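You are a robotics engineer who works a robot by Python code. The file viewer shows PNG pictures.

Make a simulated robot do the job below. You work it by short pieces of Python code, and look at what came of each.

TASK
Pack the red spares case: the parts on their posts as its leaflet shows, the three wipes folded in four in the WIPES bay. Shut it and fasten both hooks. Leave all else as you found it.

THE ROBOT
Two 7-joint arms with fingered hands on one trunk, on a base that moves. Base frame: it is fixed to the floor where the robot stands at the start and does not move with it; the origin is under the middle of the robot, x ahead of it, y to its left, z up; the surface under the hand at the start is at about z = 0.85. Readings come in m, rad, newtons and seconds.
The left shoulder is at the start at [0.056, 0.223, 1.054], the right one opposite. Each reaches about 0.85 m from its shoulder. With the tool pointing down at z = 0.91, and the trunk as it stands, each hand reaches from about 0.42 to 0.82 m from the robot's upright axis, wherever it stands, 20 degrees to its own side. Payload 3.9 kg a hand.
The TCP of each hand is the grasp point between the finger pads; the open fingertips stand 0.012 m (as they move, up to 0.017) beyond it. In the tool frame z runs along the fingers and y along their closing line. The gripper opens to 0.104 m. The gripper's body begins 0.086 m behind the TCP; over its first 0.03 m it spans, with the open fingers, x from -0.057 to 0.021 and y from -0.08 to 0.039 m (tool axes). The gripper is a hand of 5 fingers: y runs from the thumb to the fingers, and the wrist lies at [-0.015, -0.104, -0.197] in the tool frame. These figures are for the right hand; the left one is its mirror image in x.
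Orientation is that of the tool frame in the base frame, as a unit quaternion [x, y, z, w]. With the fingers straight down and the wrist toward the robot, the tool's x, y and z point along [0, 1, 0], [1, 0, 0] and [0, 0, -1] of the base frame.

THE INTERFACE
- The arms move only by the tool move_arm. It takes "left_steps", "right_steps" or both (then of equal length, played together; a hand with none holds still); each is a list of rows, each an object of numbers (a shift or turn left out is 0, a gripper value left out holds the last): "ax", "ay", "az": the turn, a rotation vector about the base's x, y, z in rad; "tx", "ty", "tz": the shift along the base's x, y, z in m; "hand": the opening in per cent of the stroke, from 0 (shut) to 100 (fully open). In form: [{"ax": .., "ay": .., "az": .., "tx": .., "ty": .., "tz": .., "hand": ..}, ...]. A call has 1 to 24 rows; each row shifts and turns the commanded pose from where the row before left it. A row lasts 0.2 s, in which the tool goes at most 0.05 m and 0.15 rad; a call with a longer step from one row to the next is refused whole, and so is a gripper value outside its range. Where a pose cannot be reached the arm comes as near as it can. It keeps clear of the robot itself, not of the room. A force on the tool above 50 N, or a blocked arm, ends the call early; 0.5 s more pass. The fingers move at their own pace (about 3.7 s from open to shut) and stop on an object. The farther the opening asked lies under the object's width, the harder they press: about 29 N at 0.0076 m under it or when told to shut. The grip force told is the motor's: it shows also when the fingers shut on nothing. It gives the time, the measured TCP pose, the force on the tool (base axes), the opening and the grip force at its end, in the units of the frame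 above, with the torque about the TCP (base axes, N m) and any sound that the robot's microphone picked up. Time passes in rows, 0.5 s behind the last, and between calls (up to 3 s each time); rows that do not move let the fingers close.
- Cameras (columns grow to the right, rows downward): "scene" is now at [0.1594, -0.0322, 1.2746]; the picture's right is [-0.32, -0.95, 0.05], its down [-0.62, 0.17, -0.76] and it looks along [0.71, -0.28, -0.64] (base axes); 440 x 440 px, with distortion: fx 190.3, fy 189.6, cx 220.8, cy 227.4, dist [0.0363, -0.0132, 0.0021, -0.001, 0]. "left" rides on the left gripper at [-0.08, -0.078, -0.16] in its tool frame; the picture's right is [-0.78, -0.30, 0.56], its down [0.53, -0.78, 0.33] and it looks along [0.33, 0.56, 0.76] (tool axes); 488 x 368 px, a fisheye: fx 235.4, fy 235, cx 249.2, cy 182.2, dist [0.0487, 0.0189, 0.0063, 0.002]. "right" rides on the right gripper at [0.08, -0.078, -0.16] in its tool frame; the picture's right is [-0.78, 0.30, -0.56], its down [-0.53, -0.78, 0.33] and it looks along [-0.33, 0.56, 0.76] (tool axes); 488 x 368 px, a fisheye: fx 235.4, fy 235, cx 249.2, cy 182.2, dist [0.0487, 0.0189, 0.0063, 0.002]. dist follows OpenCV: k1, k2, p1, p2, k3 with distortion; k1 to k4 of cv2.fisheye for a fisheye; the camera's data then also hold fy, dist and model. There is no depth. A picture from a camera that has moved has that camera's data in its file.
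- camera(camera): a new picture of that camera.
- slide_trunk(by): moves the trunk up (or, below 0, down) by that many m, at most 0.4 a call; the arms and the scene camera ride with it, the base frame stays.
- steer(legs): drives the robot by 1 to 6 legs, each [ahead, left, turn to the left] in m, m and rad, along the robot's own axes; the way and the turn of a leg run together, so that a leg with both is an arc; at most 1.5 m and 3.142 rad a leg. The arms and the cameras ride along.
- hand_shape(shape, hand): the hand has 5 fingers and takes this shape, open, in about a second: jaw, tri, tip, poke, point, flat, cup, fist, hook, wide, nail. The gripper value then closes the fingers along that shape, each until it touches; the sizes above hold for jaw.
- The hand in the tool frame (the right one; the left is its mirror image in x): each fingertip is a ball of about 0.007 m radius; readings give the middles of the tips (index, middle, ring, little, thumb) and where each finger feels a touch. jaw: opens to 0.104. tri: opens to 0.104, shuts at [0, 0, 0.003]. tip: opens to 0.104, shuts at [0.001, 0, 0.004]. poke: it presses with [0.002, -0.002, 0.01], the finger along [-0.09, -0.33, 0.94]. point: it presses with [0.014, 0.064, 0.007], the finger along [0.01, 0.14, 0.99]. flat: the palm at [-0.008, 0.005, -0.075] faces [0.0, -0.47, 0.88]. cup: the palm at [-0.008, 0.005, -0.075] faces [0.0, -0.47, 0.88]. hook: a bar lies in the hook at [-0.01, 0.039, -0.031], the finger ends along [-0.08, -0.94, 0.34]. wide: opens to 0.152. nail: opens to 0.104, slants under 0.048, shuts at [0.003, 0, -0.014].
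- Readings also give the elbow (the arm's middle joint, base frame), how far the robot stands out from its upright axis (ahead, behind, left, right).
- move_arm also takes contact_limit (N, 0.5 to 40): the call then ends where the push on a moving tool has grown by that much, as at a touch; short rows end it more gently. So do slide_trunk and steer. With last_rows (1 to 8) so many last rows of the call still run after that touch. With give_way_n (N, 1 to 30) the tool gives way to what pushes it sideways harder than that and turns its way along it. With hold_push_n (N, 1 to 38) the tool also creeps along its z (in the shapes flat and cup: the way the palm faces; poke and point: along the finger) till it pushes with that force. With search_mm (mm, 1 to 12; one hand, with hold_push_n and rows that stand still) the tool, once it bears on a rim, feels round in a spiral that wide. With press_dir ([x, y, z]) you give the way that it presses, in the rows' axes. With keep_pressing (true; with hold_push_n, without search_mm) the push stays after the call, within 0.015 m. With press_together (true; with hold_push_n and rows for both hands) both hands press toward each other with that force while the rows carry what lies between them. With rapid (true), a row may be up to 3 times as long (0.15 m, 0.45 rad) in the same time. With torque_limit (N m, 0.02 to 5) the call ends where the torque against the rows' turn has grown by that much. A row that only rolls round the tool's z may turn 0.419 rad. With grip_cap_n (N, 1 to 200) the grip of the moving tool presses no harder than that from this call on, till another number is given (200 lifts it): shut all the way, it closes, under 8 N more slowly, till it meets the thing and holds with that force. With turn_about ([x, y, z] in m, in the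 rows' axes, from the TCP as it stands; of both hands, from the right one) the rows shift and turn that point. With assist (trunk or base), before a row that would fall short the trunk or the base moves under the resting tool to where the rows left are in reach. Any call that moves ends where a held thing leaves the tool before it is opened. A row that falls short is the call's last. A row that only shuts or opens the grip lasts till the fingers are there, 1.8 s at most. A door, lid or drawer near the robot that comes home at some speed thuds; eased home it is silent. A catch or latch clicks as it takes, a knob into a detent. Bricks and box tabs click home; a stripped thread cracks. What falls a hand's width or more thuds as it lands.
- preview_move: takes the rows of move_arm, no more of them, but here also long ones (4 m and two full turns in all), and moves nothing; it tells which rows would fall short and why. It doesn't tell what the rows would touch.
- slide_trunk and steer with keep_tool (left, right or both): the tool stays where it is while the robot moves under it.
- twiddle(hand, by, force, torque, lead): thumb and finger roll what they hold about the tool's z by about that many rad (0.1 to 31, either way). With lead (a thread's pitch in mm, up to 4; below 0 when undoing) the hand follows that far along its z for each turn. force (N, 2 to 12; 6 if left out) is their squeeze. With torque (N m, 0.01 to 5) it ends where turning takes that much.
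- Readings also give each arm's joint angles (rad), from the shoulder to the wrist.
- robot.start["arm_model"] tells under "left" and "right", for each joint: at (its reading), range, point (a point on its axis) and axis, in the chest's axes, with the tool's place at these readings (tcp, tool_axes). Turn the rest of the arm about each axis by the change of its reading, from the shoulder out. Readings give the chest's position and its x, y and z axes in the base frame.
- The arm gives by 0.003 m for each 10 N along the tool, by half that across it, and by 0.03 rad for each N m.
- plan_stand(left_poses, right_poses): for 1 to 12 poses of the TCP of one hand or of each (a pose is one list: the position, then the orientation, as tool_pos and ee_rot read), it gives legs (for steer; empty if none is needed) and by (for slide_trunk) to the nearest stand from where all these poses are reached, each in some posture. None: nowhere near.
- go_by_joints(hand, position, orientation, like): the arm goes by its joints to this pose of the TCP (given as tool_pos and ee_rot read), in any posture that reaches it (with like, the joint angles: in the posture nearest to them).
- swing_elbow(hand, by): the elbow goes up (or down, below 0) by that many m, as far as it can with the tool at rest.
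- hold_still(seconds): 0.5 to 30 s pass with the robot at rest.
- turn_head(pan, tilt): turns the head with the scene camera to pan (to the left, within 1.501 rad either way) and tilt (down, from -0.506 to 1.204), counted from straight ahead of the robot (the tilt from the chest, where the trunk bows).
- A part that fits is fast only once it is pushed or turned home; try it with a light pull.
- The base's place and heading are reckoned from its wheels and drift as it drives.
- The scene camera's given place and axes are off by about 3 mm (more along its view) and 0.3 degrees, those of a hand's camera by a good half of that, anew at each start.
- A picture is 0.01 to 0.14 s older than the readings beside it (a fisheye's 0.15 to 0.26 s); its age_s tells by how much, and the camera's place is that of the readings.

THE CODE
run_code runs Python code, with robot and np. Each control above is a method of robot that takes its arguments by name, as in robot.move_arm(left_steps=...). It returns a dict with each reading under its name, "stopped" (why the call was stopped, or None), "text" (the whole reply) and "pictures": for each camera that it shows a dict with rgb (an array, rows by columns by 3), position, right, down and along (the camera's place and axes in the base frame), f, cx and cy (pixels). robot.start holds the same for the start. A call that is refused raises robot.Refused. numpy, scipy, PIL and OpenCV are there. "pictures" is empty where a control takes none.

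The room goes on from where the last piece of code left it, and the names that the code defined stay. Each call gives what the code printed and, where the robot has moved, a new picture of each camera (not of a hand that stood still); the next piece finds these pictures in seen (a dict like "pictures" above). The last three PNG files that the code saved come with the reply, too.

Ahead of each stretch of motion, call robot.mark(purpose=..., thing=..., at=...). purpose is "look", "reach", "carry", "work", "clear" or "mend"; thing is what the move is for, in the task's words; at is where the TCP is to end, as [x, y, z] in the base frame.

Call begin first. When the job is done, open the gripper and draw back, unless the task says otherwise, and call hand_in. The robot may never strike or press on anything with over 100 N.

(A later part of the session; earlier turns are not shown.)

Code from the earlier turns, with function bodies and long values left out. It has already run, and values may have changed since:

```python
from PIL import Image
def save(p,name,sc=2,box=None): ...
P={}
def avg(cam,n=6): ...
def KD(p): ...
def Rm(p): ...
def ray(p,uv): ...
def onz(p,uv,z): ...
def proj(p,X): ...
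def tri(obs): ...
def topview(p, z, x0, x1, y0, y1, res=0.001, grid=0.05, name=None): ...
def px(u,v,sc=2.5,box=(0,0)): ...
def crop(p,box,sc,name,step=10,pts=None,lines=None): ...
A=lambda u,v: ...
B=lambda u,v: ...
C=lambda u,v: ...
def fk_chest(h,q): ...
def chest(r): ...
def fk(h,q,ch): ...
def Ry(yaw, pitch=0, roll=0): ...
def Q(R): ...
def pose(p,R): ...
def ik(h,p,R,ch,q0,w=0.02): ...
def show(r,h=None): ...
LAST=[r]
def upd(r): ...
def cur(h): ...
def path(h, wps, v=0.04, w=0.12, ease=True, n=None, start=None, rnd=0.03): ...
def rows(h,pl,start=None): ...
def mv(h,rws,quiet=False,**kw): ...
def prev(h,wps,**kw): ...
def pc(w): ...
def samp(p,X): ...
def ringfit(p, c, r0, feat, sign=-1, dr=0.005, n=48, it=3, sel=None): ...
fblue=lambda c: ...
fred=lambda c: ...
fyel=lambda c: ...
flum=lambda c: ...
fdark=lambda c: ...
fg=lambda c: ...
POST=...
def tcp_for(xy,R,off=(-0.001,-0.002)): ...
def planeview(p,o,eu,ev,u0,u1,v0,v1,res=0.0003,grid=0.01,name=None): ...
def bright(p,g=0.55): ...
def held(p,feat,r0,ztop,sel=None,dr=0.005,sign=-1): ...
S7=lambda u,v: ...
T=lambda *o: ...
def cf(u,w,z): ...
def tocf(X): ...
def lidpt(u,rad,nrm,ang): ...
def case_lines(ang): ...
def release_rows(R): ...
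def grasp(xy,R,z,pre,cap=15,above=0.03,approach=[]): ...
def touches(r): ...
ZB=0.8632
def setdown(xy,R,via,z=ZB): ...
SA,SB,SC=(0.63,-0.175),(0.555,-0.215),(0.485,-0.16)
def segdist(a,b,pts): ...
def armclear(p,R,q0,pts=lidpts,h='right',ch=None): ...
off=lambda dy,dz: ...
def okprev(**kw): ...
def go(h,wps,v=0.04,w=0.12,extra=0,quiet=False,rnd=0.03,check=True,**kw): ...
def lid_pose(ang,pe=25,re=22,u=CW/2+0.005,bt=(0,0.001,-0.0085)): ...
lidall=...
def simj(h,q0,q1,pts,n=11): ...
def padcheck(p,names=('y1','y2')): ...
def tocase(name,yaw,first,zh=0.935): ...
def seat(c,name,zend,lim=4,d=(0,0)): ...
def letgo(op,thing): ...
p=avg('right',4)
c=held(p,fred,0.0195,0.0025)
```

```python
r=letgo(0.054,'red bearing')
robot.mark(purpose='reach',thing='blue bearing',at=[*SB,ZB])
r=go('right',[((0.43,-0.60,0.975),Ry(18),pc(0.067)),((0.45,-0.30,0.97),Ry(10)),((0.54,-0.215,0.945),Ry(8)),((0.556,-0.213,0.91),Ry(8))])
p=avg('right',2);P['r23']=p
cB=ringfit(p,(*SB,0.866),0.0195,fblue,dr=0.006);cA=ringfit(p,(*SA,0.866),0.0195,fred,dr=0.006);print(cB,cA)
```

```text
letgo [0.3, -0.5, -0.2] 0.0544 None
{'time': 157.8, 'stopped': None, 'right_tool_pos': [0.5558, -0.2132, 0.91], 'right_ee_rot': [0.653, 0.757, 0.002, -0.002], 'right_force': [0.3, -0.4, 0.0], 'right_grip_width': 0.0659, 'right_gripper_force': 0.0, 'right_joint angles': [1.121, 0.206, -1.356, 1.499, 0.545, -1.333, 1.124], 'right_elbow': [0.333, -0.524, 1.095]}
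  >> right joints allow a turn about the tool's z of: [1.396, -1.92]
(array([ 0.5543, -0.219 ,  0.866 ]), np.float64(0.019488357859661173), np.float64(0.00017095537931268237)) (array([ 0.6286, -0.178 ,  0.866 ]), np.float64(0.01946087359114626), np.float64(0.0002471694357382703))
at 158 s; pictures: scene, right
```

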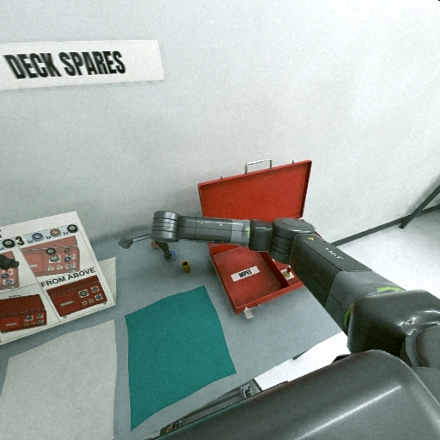

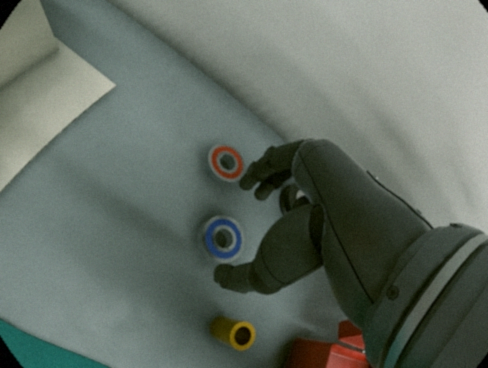

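```python
r=grasp(cB[0][:2],Ry(8),ZB,0.055,above=0.02);zg=r['right_tool_pos'][2]
assert touches(r)>=3 and 0.03<r['right_grip_width']<0.045
robot.mark(purpose='carry',thing='blue bearing',at=[*POST['blue'],0.884])
r=tocase('blue',12,[((0.55,-0.218,0.93),None)]);show(r,'right')
p=avg('right',3);P['r24']=p
c=held(p,fblue,0.0195,0.866-zg);d=padcheck(p)
r=seat(c,'blue',zg+0.021,lim=5,d=d)
```

```text
grasp [0.5566, -0.2181, 0.863] [0.4, -0.5, 0.0] 0.0385 15.6 [[0.0072, 0.0206, 0.0041], [-0.0089, 0.0221, 0.003], None, None, [-0.0022, -0.0214, 0.0036]] None
{'time': 165.7, 'stopped': None, 'right_tool_pos': [0.3785, -0.7141, 0.9357], 'right_ee_rot': [0.631, 0.775, 0.0, -0.004], 'right_force': [0.2, -0.5, -1.2], 'right_grip_width': 0.0385, 'right_gripper_force': 15.0, 'right_joint angles': [0.874, 1.747, -1.3, 1.976, 1.461, -0.496, 0.08], 'right_elbow': [0.011, -0.799, 1.263]}
  >> right_touch: [[0.007, 0.0212, 0.0042], [-0.008, 0.0223, 0.0025], -, -, [-0.0015, -0.0218, 0.0031]]
  >> right joints allow a turn about the tool's z of: [0.0, 0.0]
held [ 0.3765 -0.7136  0.9387] 0.0194 0.0003 tool [ 0.0009 -0.0019 -0.003 ]
y1 [0.0003 0.0007] 0.0125 0.0001
y2 [0.0001 0.0009] 0.0125 0.0002
seat [0.3777, -0.7165, 0.8839] [-1.8, -0.5, -0.4] 0.0382 [[0.0076, 0.0206, 0.0039], [-0.0083, 0.0221, 0.0029], None, None, [0.0008, -0.0221, 0.0032]] stopped in row 11 (right hand): the force on the tool changed by as much as was asked; the commanded pose now lies on the row's line, as far along as the tool got
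at 169 s; pictures: scene, right
```

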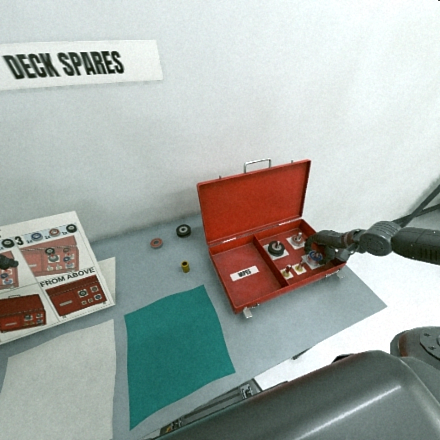

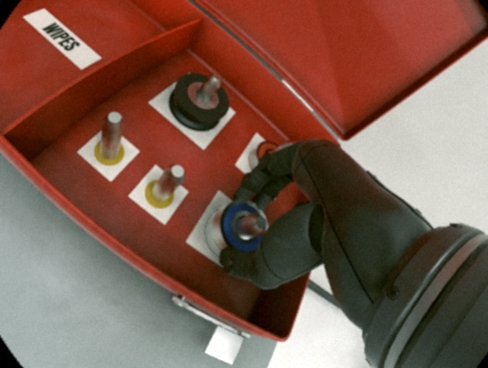

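```python
r=letgo(0.054,'blue bearing')
robot.mark(purpose='reach',thing='red bearing',at=[*SA,ZB])
r=go('right',[((0.40,-0.60,0.975),Ry(12),pc(0.067)),((0.45,-0.30,0.97),Ry(10)),((0.59,-0.185,0.945),Ry(12)),((0.629,-0.176,0.905),Ry(12))],quiet=True)
p=avg('right',2);P['r25']=p
cA=ringfit(p,(0.6286,-0.178,0.866),0.0195,fred,dr=0.006);print(cA)
r=grasp(cA[0][:2],Ry(12),ZB,0.055,above=0.02);zg=r['right_tool_pos'][2]
assert touches(r)>=3 and 0.03<r['right_grip_width']<0.045
P['r26']=robot.camera(camera='right')['pictures']['right']
robot.mark(purpose='carry',thing='red bearing',at=[*POST['red'],0.884])
r=tocase('red',25,[((0.62,-0.178,0.925),None),((0.53,-0.20,0.96),None)]);show(r,'right')
p=avg('right',3);P['r27']=p
c=held(p,fred,0.0195,0.866-zg);d=padcheck(p)
r=seat(c,'red',zg+0.021,lim=5,d=d+[-0.0008,-0.0003])
```

```text
letgo [0.1, -0.5, -0.4] 0.0544 None
(array([ 0.6278, -0.1777,  0.866 ]), np.float64(0.019567537694639456), np.float64(0.00018210143931220862))
grasp [0.6294, -0.176, 0.8636] [0.5, -0.4, -0.1] 0.0378 13.2 [[0.0068, 0.0201, 0.0041], [-0.0086, 0.0225, 0.0037], None, None, [-0.0008, -0.0204, 0.003]] None
{'time': 183.9, 'stopped': None, 'right_tool_pos': [0.4715, -0.7081, 0.9359], 'right_ee_rot': [0.541, 0.841, 0.001, -0.002], 'right_force': [0.1, -0.6, -1.1], 'right_grip_width': 0.0367, 'right_gripper_force': 15.0, 'right_joint angles': [0.902, 1.44, -1.127, 1.628, 1.71, -0.733, -0.38], 'right_elbow': [0.09, -0.796, 1.203]}
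  >> right_touch: [[0.0068, 0.021, 0.0038], [-0.008, 0.0234, 0.0049], -, -, [0.0001, -0.0209, 0.0029]]
  >> right joints allow a turn about the tool's z of: [3.142, -2.618]
held [ 0.4705 -0.7087  0.9383] 0.0193 0.0002 tool [-0.0001 -0.0012 -0.0024]
y1 [-0.0009 -0.001 ] 0.0126 0.0002
y2 [-0.0011 -0.001 ] 0.0125 0.0001
seat [0.4703, -0.71, 0.884] [-0.6, -0.9, 2.3] 0.0378 [[0.0073, 0.0203, 0.0023], [-0.007, 0.0221, 0.0043], None, None, [0.0006, -0.0213, 0.0035]] None
at 187 s; pictures: scene, right
```

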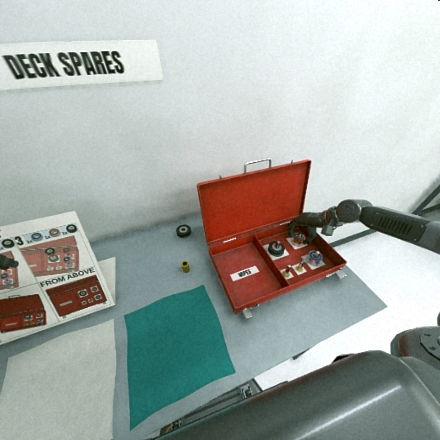

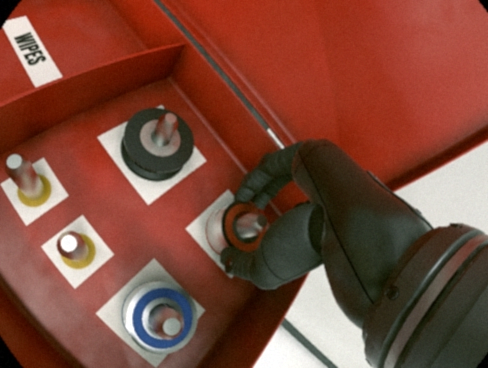

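```python
r=letgo(0.054,'red bearing')
robot.mark(purpose='reach',thing='black sheave',at=[0.662,-0.287,0.8645])
wp=[((0.43,-0.60,0.975),Ry(18),pc(0.08)),((0.46,-0.30,0.97),Ry(0)),((0.56,-0.225,0.95),Ry(-28)),((0.63,-0.25,0.935),Ry(-38))]
q=LAST[0]['right_joint angles']
for pp,RR,_ in path('right',wp+[((0.66,-0.285,0.91),Ry(-38))])[::2]:
    q,e,elb,cl=armclear(pp,RR,q,lidall);print(pp,e,elb,list(map(float,cl.values())))
r=go('right',wp)
p=avg('right',3);P['r28']=p
print(ringfit(p,(0.662,-0.287,0.8725),0.0172,flum,dr=0.007))
pp,RR,J=fk('right',r['right_joint angles'],chest(r));print('forearm clr',segdist(J[4],J[5],lidall))
```

```text
letgo [0.1, -0.4, 0.0] 0.0536 None
[ 0.4644 -0.6917  0.9437] 0.0 [ 0.0834 -0.7952  1.207 ] [0.217, 0.115, 0.061]
[ 0.4389 -0.6231  0.9669] 0.0 [ 0.0742 -0.7969  1.2156] [0.246, 0.142, 0.089]
[ 0.4351 -0.5494  0.9742] 0.0 [ 0.1093 -0.7886  1.1899] [0.249, 0.143, 0.093]
[ 0.4427 -0.4729  0.9729] 0.0 [ 0.1742 -0.7574  1.1478] [0.238, 0.131, 0.083]
[ 0.4504 -0.3964  0.9716] 0.0 [ 0.2409 -0.7001  1.114 ] [0.226, 0.119, 0.073]
[ 0.4587 -0.3207  0.9702] 0.0 [ 0.2926 -0.6255  1.0947] [0.216, 0.11, 0.064]
[ 0.4949 -0.2739  0.963 ] 0.0 [ 0.3205 -0.5576  1.0897] [0.188, 0.103, 0.047]
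[ 0.5421 -0.2385  0.9536] 0.0 [ 0.3356 -0.4908  1.0956] [0.159, 0.116, 0.065]
[ 0.6039 -0.2408  0.9405] 0.0 [ 0.3424 -0.4462  1.1121] [0.128, 0.114, 0.07]
[ 0.6523 -0.276   0.9164] 0.0 [ 0.3444 -0.4357  1.1199] [0.09, 0.102, 0.078]
{'time': 194.5, 'stopped': None, 'right_tool_pos': [0.6297, -0.2498, 0.9358], 'right_ee_rot': [0.9, 0.436, -0.001, 0.0], 'right_force': [0.2, -0.5, -0.1], 'right_grip_width': 0.0792, 'right_gripper_force': 0.1, 'right_joint angles': [1.283, -0.051, -1.379, 0.967, 0.569, -1.613, 1.635], 'right_elbow': [0.353, -0.44, 1.143]}
  >> right joints allow a turn about the tool's z of: [0.524, -2.269]
(array([ 0.6632, -0.2885,  0.8725]), np.float64(0.01729435956337497), np.float64(0.00013723889685097676))
forearm clr 0.11309850867116222
at 195 s; pictures: scene, right
```

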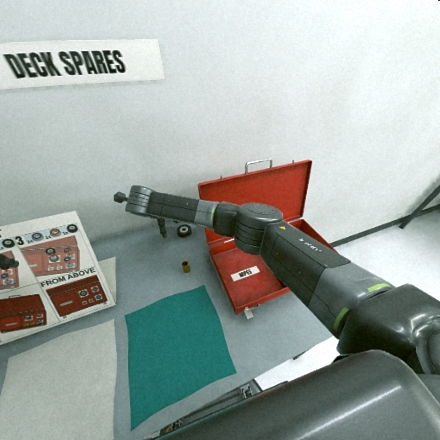

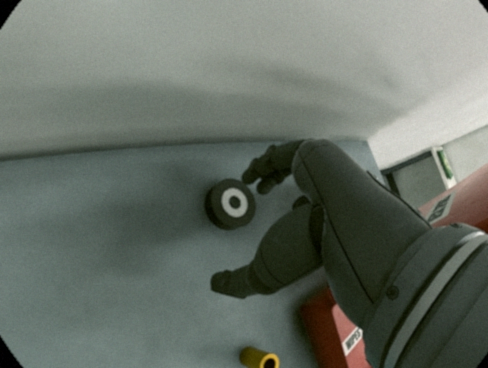

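```python
r=grasp((0.6634,-0.2885),Ry(-38),0.8648,0.066,above=0.035);zg=r['right_tool_pos'][2]
pp,RR,J=fk('right',r['right_joint angles'],chest(r));print('forearm clr',segdist(J[4],J[5],lidall))
assert touches(r)>=3 and 0.04<r['right_grip_width']<0.058
robot.mark(purpose='carry',thing='black sheave',at=[*POST['black'],0.892])
b=tcp_for(POST['black'],Ry(35),(-0.0015,-0.0025))
wp=[((0.658,-0.28,0.915),None),((0.56,-0.225,0.955),Ry(-28)),((0.455,-0.30,0.975),Ry(2)),((0.43,-0.53,0.975),Ry(30)),((*b,0.96),Ry(35)),((*b,0.938),Ry(35))]
r=go('right',wp)
p=avg('right',3);P['r29']=p
c=held(p,flum,0.0172,0.8725-zg);d=padcheck(p)
r=seat(c,'black',zg+0.0066+0.020,lim=5,d=d+[-0.0002,0])
```

```text
grasp [0.6652, -0.289, 0.8653] [0.3, -0.6, -0.1] 0.0508 14.7 [[0.0068, 0.0291, 0.0037], [-0.0091, 0.029, 0.0043], None, None, [0.001, -0.0277, 0.0031]] None
forearm clr 0.0750099780271562
{'time': 203.3, 'stopped': None, 'right_tool_pos': [0.4588, -0.608, 0.9373], 'right_ee_rot': [0.464, 0.886, -0.002, -0.001], 'right_force': [0.2, -0.5, -1.0], 'right_grip_width': 0.0508, 'right_gripper_force': 14.8, 'right_joint angles': [1.201, 1.391, -1.459, 1.852, 1.562, -0.709, -0.215], 'right_elbow': [0.11, -0.792, 1.208]}
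  >> right_touch: [[0.0064, 0.0289, 0.0042], [-0.0093, 0.0291, 0.0042], -, -, [0.0004, -0.0289, 0.0031]]
  >> right joints allow a turn about the tool's z of: [2.793, -2.793]
held [ 0.4578 -0.6097  0.9445] 0.0167 0.0002 tool [-0.0008 -0.0019 -0.0072]
y1 [-0.0004  0.    ] 0.0125 0.0001
y2 [-0.0006  0.0003] 0.0124 0.0001
seat [0.4585, -0.6091, 0.8923] [-0.8, -1.2, 1.0] 0.0504 [[0.0072, 0.0284, 0.0039], [-0.009, 0.0298, 0.0044], None, None, [0.0003, -0.0292, 0.0029]] None
at 206 s; pictures: scene, right
```

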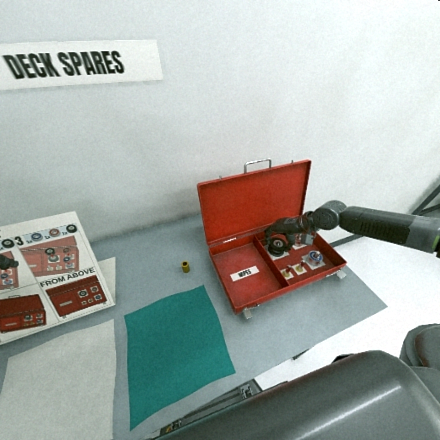

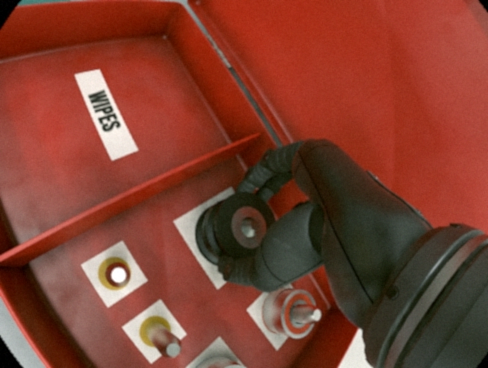

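```python
r=letgo(0.069,'black sheave')
robot.mark(purpose='reach',thing='yellow sleeve',at=[0.48,-0.266,0.884])
r=go('right',[((0.44,-0.54,0.975),Ry(25),pc(0.046)),((0.46,-0.32,0.97),Ry(10)),((0.479,-0.266,0.93),Ry(8))])
p=avg('right',4);P['r30']=p
obs=[]
for k in ('r30','r23','r9','r3'):
    c,rr,e=ringfit(P[k],(0.479,-0.266,0.892),0.008,fyel,sign=1,dr=0.004);print(k,c,rr,e);obs.append((P[k],proj(P[k],c)[0]))
print(tri(obs))
_=crop(bright(p,0.7),(170,170,290,290),7,'a.png')
```

```text
letgo [0.2, -0.6, -0.2] 0.0695 None
{'time': 211.2, 'stopped': None, 'right_tool_pos': [0.4794, -0.2664, 0.9295], 'right_ee_rot': [0.655, 0.755, 0.0, 0.0], 'right_force': [0.2, -0.5, 0.0], 'right_grip_width': 0.0464, 'right_gripper_force': 0.1, 'right_joint angles': [1.243, 0.438, -1.536, 1.92, 0.614, -1.424, 1.374], 'right_elbow': [0.327, -0.596, 1.133]}
  >> right joints allow a turn about the tool's z of: [1.92, -3.84]
r30 [ 0.4798 -0.2656  0.892 ] 0.007674507822642733 0.00010817680860466172
r23 [ 0.4799 -0.2672  0.892 ] 0.007565259238666333 0.00011488666628078816
r9 [ 0.4797 -0.2661  0.892 ] 0.007128190033994823 0.00015749612851957044
r3 [ 0.4798 -0.2651  0.892 ] 0.0070719010949124835 0.00016237429910326067
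(array([ 0.4794, -0.2653,  0.8935]), [array([ 0.3, -0. ]), array([-1. ,  0.1]), array([ 0.4, -0.1]), array([0.1, 0.1])])
at 211 s; pictures: scene, right, a.png
```

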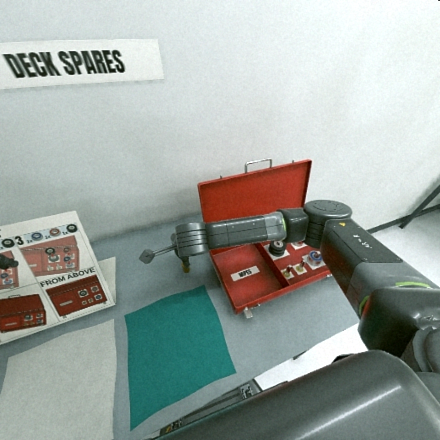

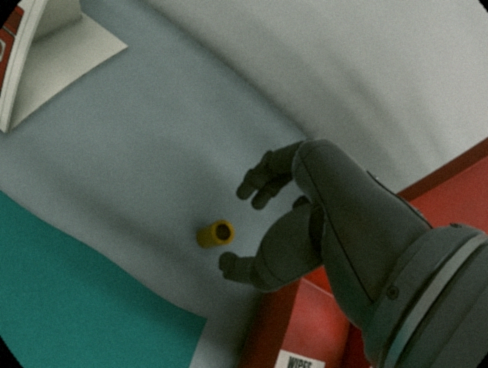

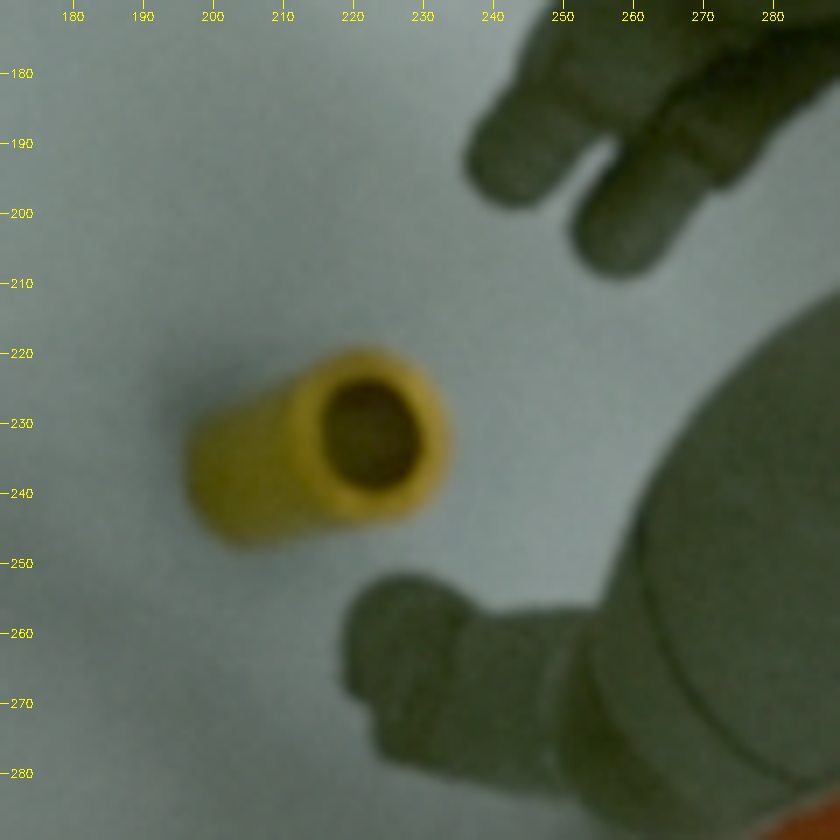

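```python
b=tcp_for((0.4797,-0.2656),Ry(8),(-0.0005,-0.0005))
r=go('right',[((*b,0.90),Ry(8)),((*b,0.877),None)],v=0.03,quiet=True)
r=mv('right',[{'hand':pc(0.032)},{'hand':0},{'hand':0},{'hand':0}],grip_cap_n=12);zg=r['right_tool_pos'][2];print(r['right_fingertips'])
p=avg('right',3);P['r31']=p
_=crop(bright(p,0.6),(180,170,300,280),8,'a.png')
```

```text
{'time': 215.3, 'stopped': None, 'right_tool_pos': [0.4799, -0.2648, 0.877], 'right_ee_rot': [0.655, 0.755, 0.0, 0.0], 'right_force': [-0.1, -0.5, 0.1], 'right_grip_width': 0.0169, 'right_gripper_force': 9.6, 'right_joint angles': [1.161, 0.422, -1.599, 1.843, 0.511, -1.335, 1.401], 'right_elbow': [0.319, -0.591, 1.109]}
  >> right_touch: [[0.0041, 0.0087, 0.003], [-0.0065, 0.0118, 0.0039], -, -, [-0.0014, -0.0115, 0.0023]]
  >> right joints allow a turn about the tool's z of: [1.92, -3.665]
[[0.0082, 0.0116, 0.0028], [-0.0089, 0.0162, 0.0038], [-0.0255, -0.0067, -0.063], [-0.0367, -0.0073, -0.0697], [-0.0006, -0.0168, 0.0034]]
at 215 s; pictures: scene, right, a.png
```

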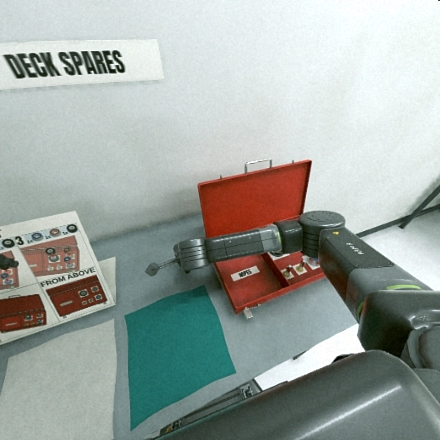

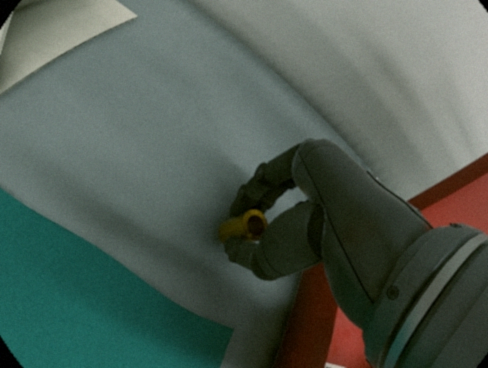

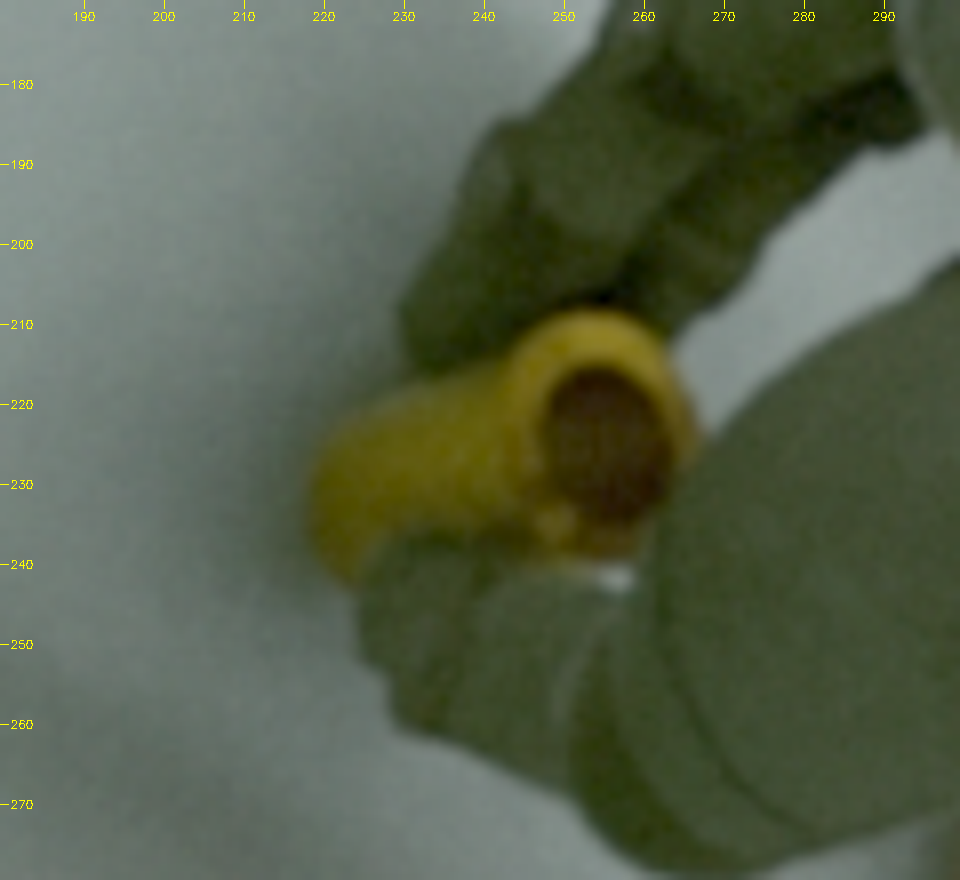

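```python
robot.mark(purpose='carry',thing='yellow sleeve',at=[*POST['y2'],0.884])
b=tcp_for(POST['y2'],Ry(12),(-0.0005,-0.001))
wp=[((0.478,-0.265,0.94),None),((0.45,-0.33,0.975),None),((0.39,-0.58,0.975),Ry(12)),((*b,0.965),Ry(12)),((*b,0.944),Ry(12))]
r=go('right',wp)
p=avg('right',4);P['r32']=p
def circ(c,rad,n=24,R=np.eye(3)): return np.array([np.array(c)+R@[rad*np.cos(a),rad*np.sin(a),0] for a in np.linspace(0,2*np.pi,n+1)])
ct=held(p,fyel,0.0078,0.8925-zg,sel=lambda a:True,dr=0.003,sign=1)
cb=ct-[0,0,0.04]
d=padcheck(p,('y1',))
_=crop(bright(p,0.7),(180,170,300,280),8,'a.png',lines=[circ(ct,0.0125),circ(cb,0.0125),circ((*POST['y2'],0.8575),0.0125)])
_=crop(bright(p,0.7),(180,170,300,280),8,'b.png')
```

```text
{'time': 218.7, 'stopped': None, 'right_tool_pos': [0.3608, -0.6493, 0.9447], 'right_ee_rot': [0.631, 0.776, 0.003, -0.001], 'right_force': [0.2, -0.5, -1.0], 'right_grip_width': 0.0166, 'right_gripper_force': 11.6, 'right_joint angles': [1.115, 1.751, -1.504, 2.206, 1.112, -0.599, 0.464], 'right_elbow': [0.003, -0.799, 1.252]}
  >> right_touch: [[0.0046, 0.0078, 0.0039], [-0.0084, 0.0125, 0.004], -, -, [-0.0019, -0.0123, 0.0028]]
  >> right joints allow a turn about the tool's z of: [2.269, -3.491]
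held [ 0.3593 -0.6514  0.9602] 0.0077 0.0003 tool [-0.0017 -0.0018 -0.0155]
y1 [ 0.0005 -0.0004] 0.0125 0.0002
at 219 s; pictures: scene, right, a.png, b.png
```

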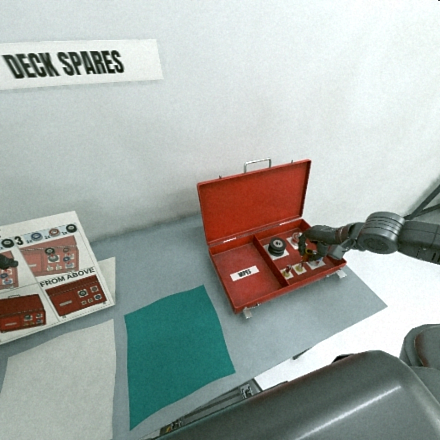

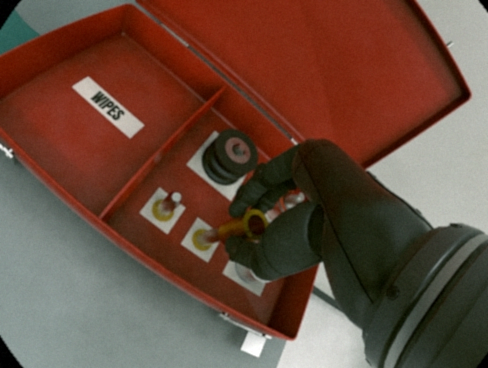

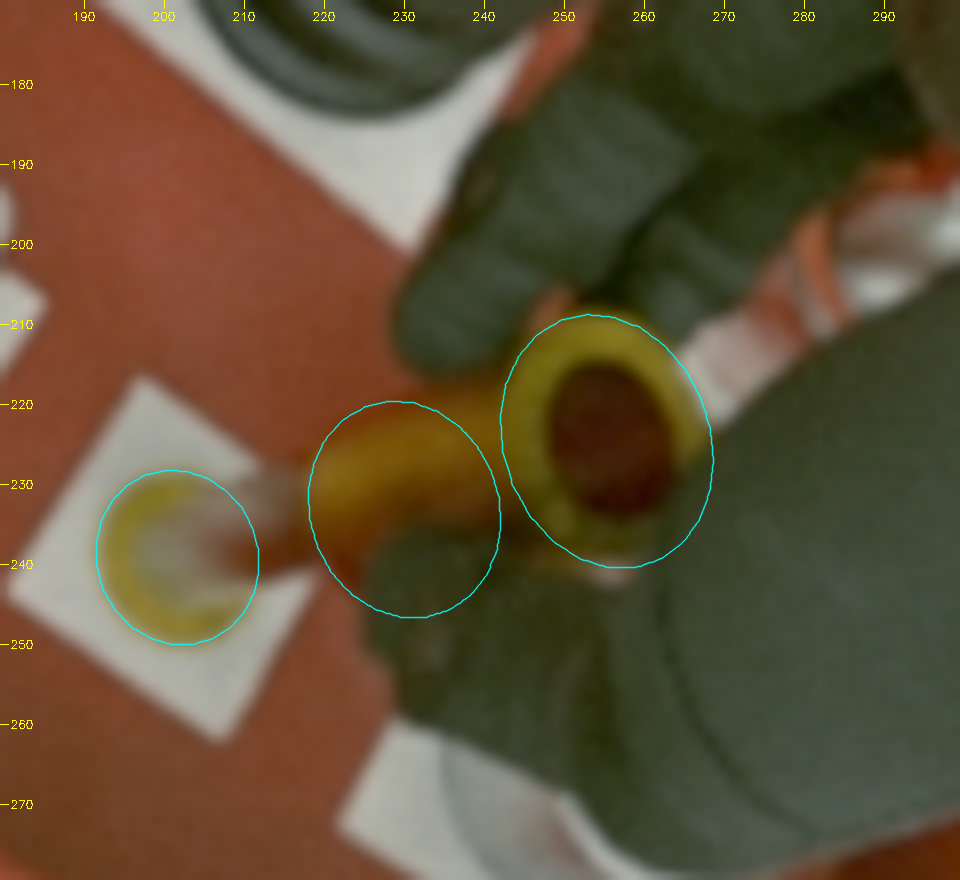

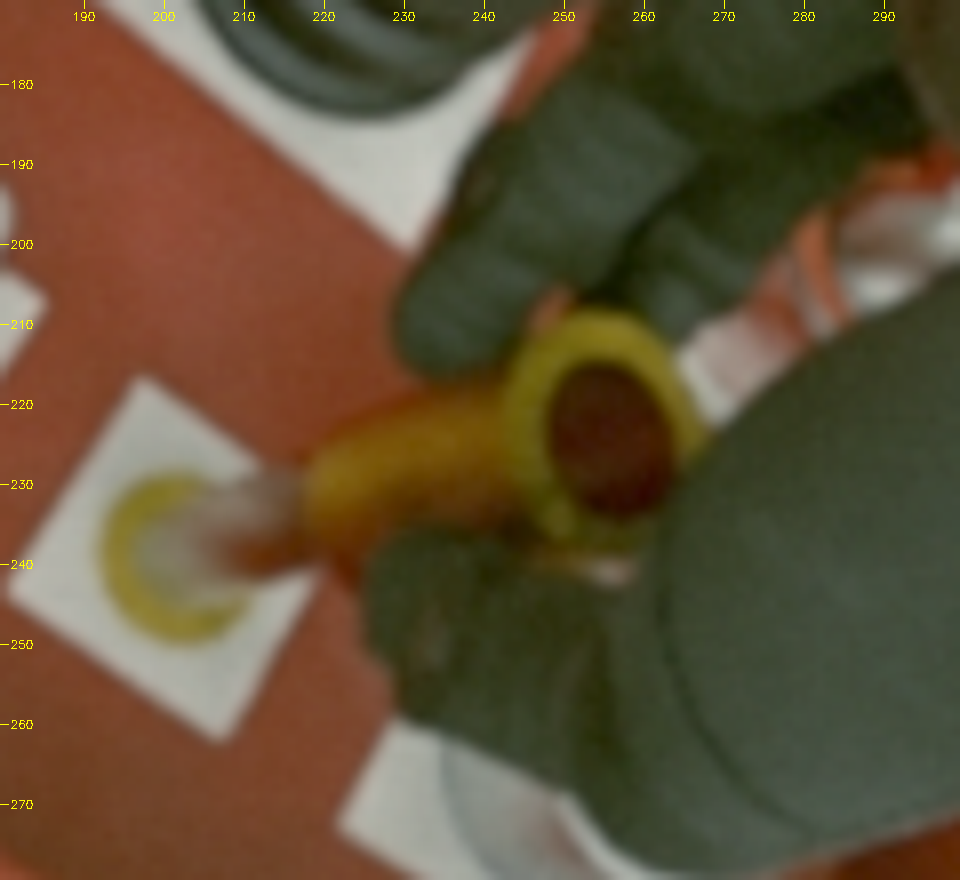

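```python
r=seat(ct,'y2',zg+0.0068,lim=4,d=np.array([0.0,-0.0003]))
```

```text
seat [0.3623, -0.6451, 0.8834] [-0.6, -0.1, 2.2] 0.0169 [[0.0053, 0.0071, 0.0032], [-0.0087, 0.0112, 0.0033], None, None, [-0.0018, -0.0122, 0.0035]] None
at 222 s; pictures: scene, right
```

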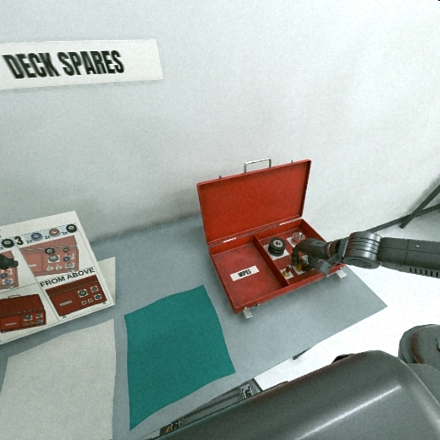

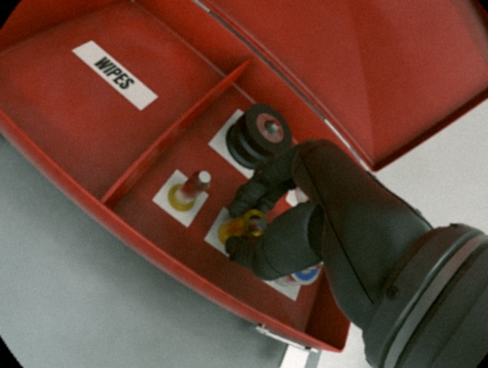

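```python
r=letgo(0.036,'yellow sleeve')
P['s13']=avg('scene',3)
_=crop(P['r4'],(0,0,160,260),4.5,'a.png')
a=crop(P['r17'],(0,0,100,100),6,None);b_=crop(P['r16'],(0,0,100,140),6,None)[:600]
Image.fromarray(np.hstack([a,b_])).save('b.png')
_=crop(P['r9'],(0,0,230,190),5,'c.png')
```

```text
letgo [0.1, -0.4, -0.1] 0.0367 None
at 224 s; pictures: scene, right, a.png, b.png, c.png
```

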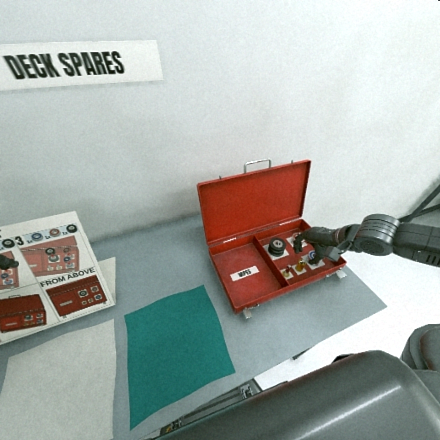

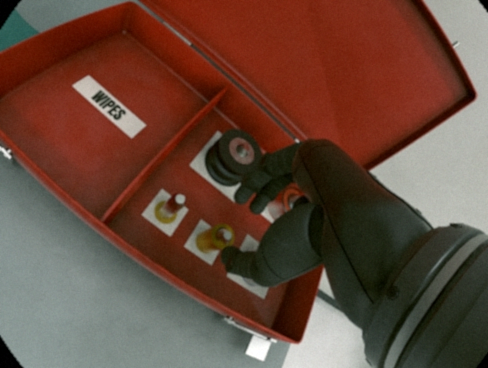

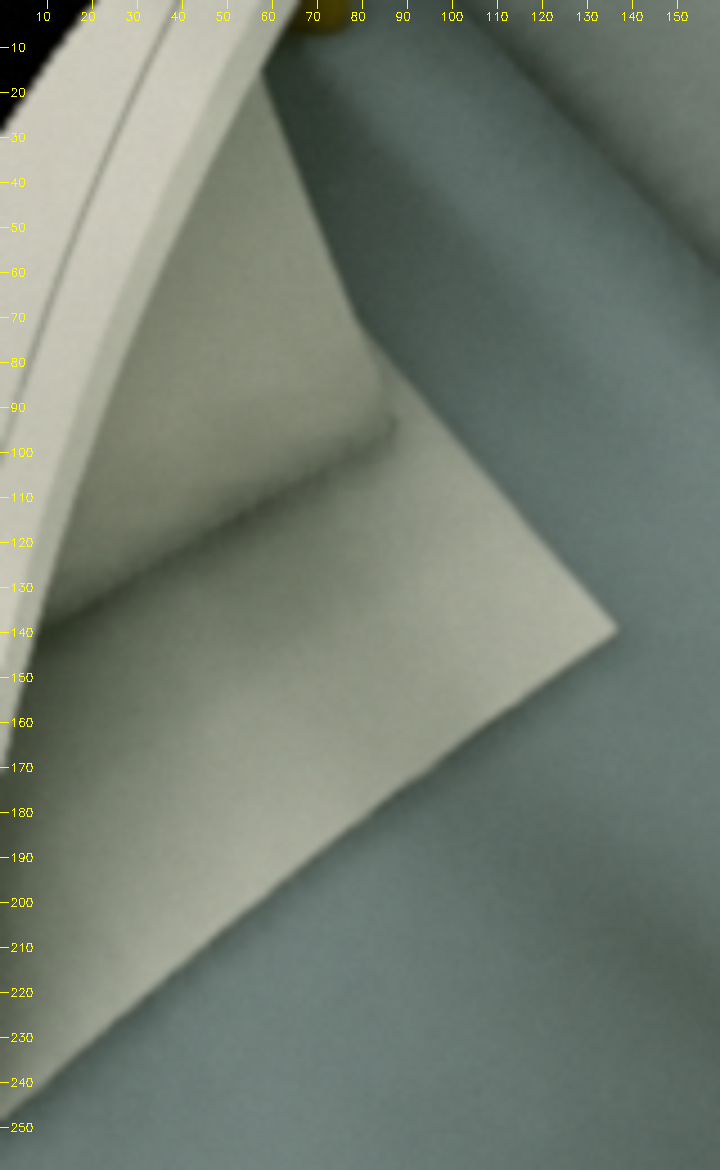

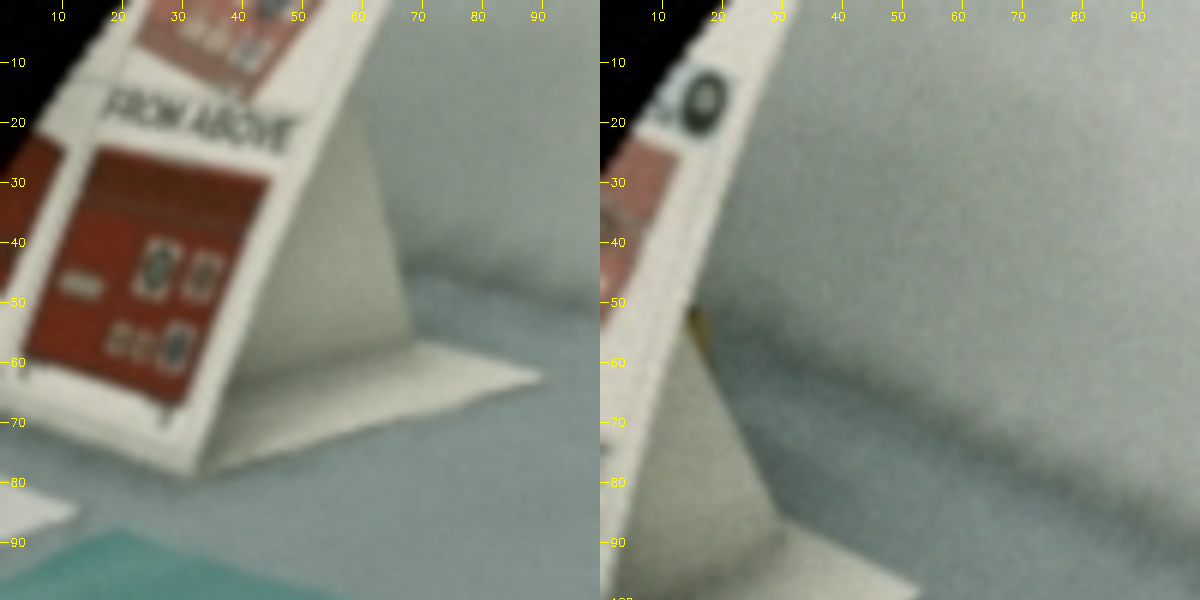

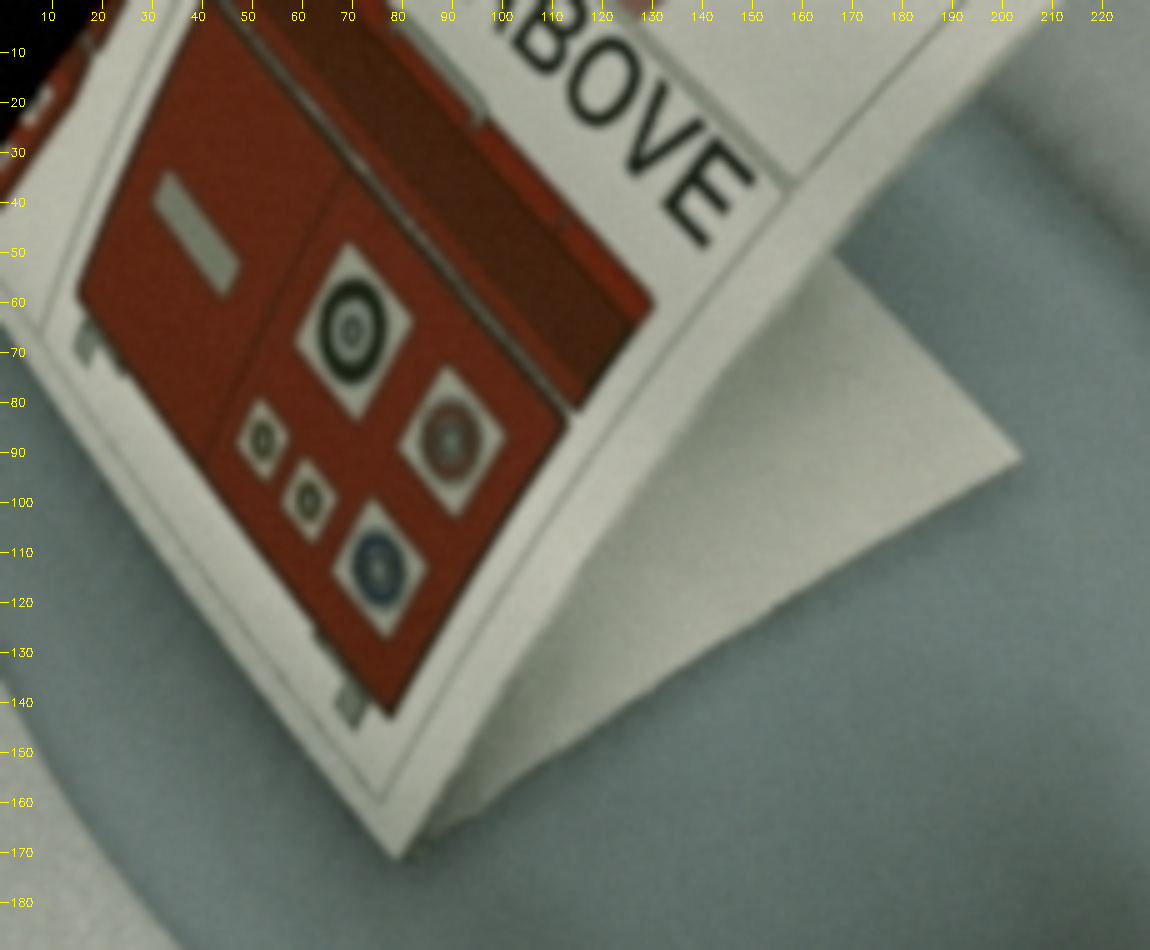

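```python
robot.mark(purpose='reach',thing='leaflet stand',at=[0.585,0.01,1.095])
r=go('right',[((0.38,-0.62,1.0),None),((0.45,-0.42,1.13),Ry(5))],quiet=True)
r=upd(robot.steer(legs=[[-0.012,0.17,0.0]]));print(r['text'])
r=upd(robot.turn_head(pan=0.15,tilt=0.75))
P['s14']=avg('scene',5);P['r33']=avg('right',3);P['l3']=avg('left',3)
save(P['s14'],'a.png',2.5)
```

```text
time: 229.6
left_tool_pos: [0.3846, 0.2453, 1.099]
left_ee_rot: [0.711, 0.703, -0.001, 0.001]
left_force: [-0.2, 0.1, -0.1]
left_torque: [-0.02, -0.04, -0.01]
left_grip_width: 0.1037
left_gripper_force: 0.0
left_shape: jaw
left_fingertips: [[-0.0057, 0.0575, 0.0035], [0.011, 0.0594, 0.0033], [0.0282, 0.0601, 0.0005], [0.0426, 0.0575, -0.0191], [-0.0006, -0.0586, 0.0012]]
left_joint angles: [0.426, 1.166, 0.044, 2.356, 1.15, -1.712, 0.702]
left_elbow: [0.11, 0.443, 1.124]
right_tool_pos: [0.4399, -0.2526, 1.13]
right_ee_rot: [0.676, 0.737, -0.001, -0.001]
right_force: [0.4, -0.6, -0.1]
right_torque: [0.09, 0.06, 0.03]
right_grip_width: 0.0367
right_gripper_force: 0.1
right_shape: tri
right_fingertips: [[0.0092, 0.0257, 0.0036], [-0.0091, 0.0253, 0.0036], [-0.0242, -0.0073, -0.0558], [-0.0364, -0.0088, -0.0624], [0.0002, -0.0261, 0.0029]]
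right_joint angles: [1.595, 0.906, -1.241, 2.196, 1.187, -1.585, 1.133]
right_elbow: [0.243, -0.553, 1.243]
trunk travel left (down, up): [-0.347, 0.044]
robot x, y, heading: [0.0208, -0.0812, -0.015]
stands out: [0.49, 0.34, 0.6, 0.54]
chest position: [-0.0073, -0.0794, 1.2333]
chest axes: [[0.9999, -0.0137, -0.0085], [0.0137, 0.9999, -0.0005], [0.0085, 0.0004, 1.0]]
head pan, tilt: [-0.298, 0.798]
at 231 s; pictures: scene, right, left, a.png
```

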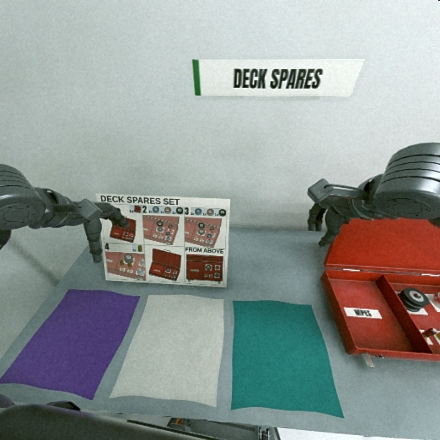

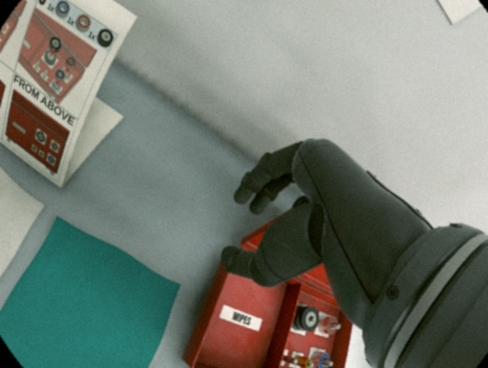

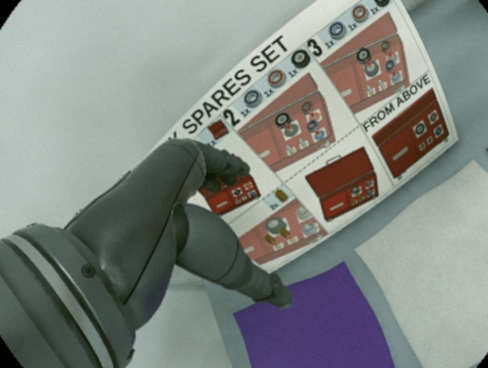

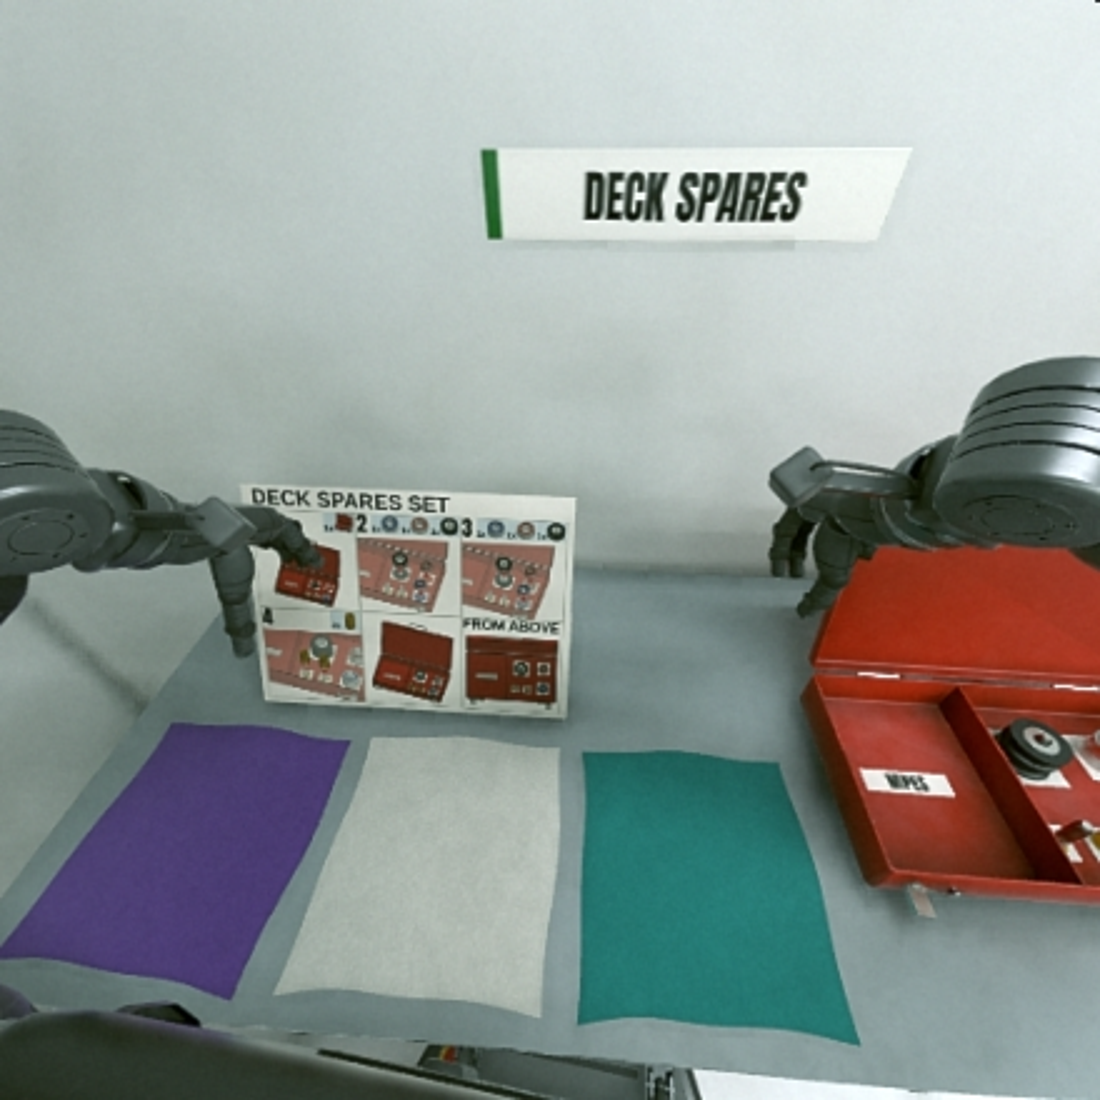

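```python
a=crop(P['r33'],(30,0,160,200),5,'a.png')
print('TR');T((P['s14'],C(576,497)),(P['r33'],(136.5,17)))
print('BR');T((P['s14'],C(566,718)),(P['r33'],(60,185)),(P['l3'],(459,139)))
print('BL',onz(P['s14'],C(264,701),0.853),'TL',onz(P['s14'],C(239,485),1.103))
print('plate corner',onz(P['r33'],(123,117),0.852))
print('wall',onz(P['r33'],(120,62),0.851),onz(P['r33'],(240,152),0.851),onz(P['s14'],C(600,570),0.851))
topview(P['s14'],0.852,0.05,0.75,-0.62,0.6,name='b.png');
```

```text
TR
[ 0.5745 -0.0306  1.1162] [[ 0.   0.4]
 [ 0.5 -1. ]]
BR
[ 0.4233 -0.0397  0.8657] [[-0.3 -0.1]
 [-0.2  1.2]
 [-0.6 -0.9]]
BL [0.4016 0.3807 0.853 ] TL [0.5623 0.4031 1.103 ]
plate corner [ 0.6155 -0.0271  0.852 ]
wall [0.729  0.0883 0.851 ] [ 0.7464 -0.2854  0.851 ] [ 0.7335 -0.067   0.851 ]
at 231 s; pictures: a.png, b.png
```

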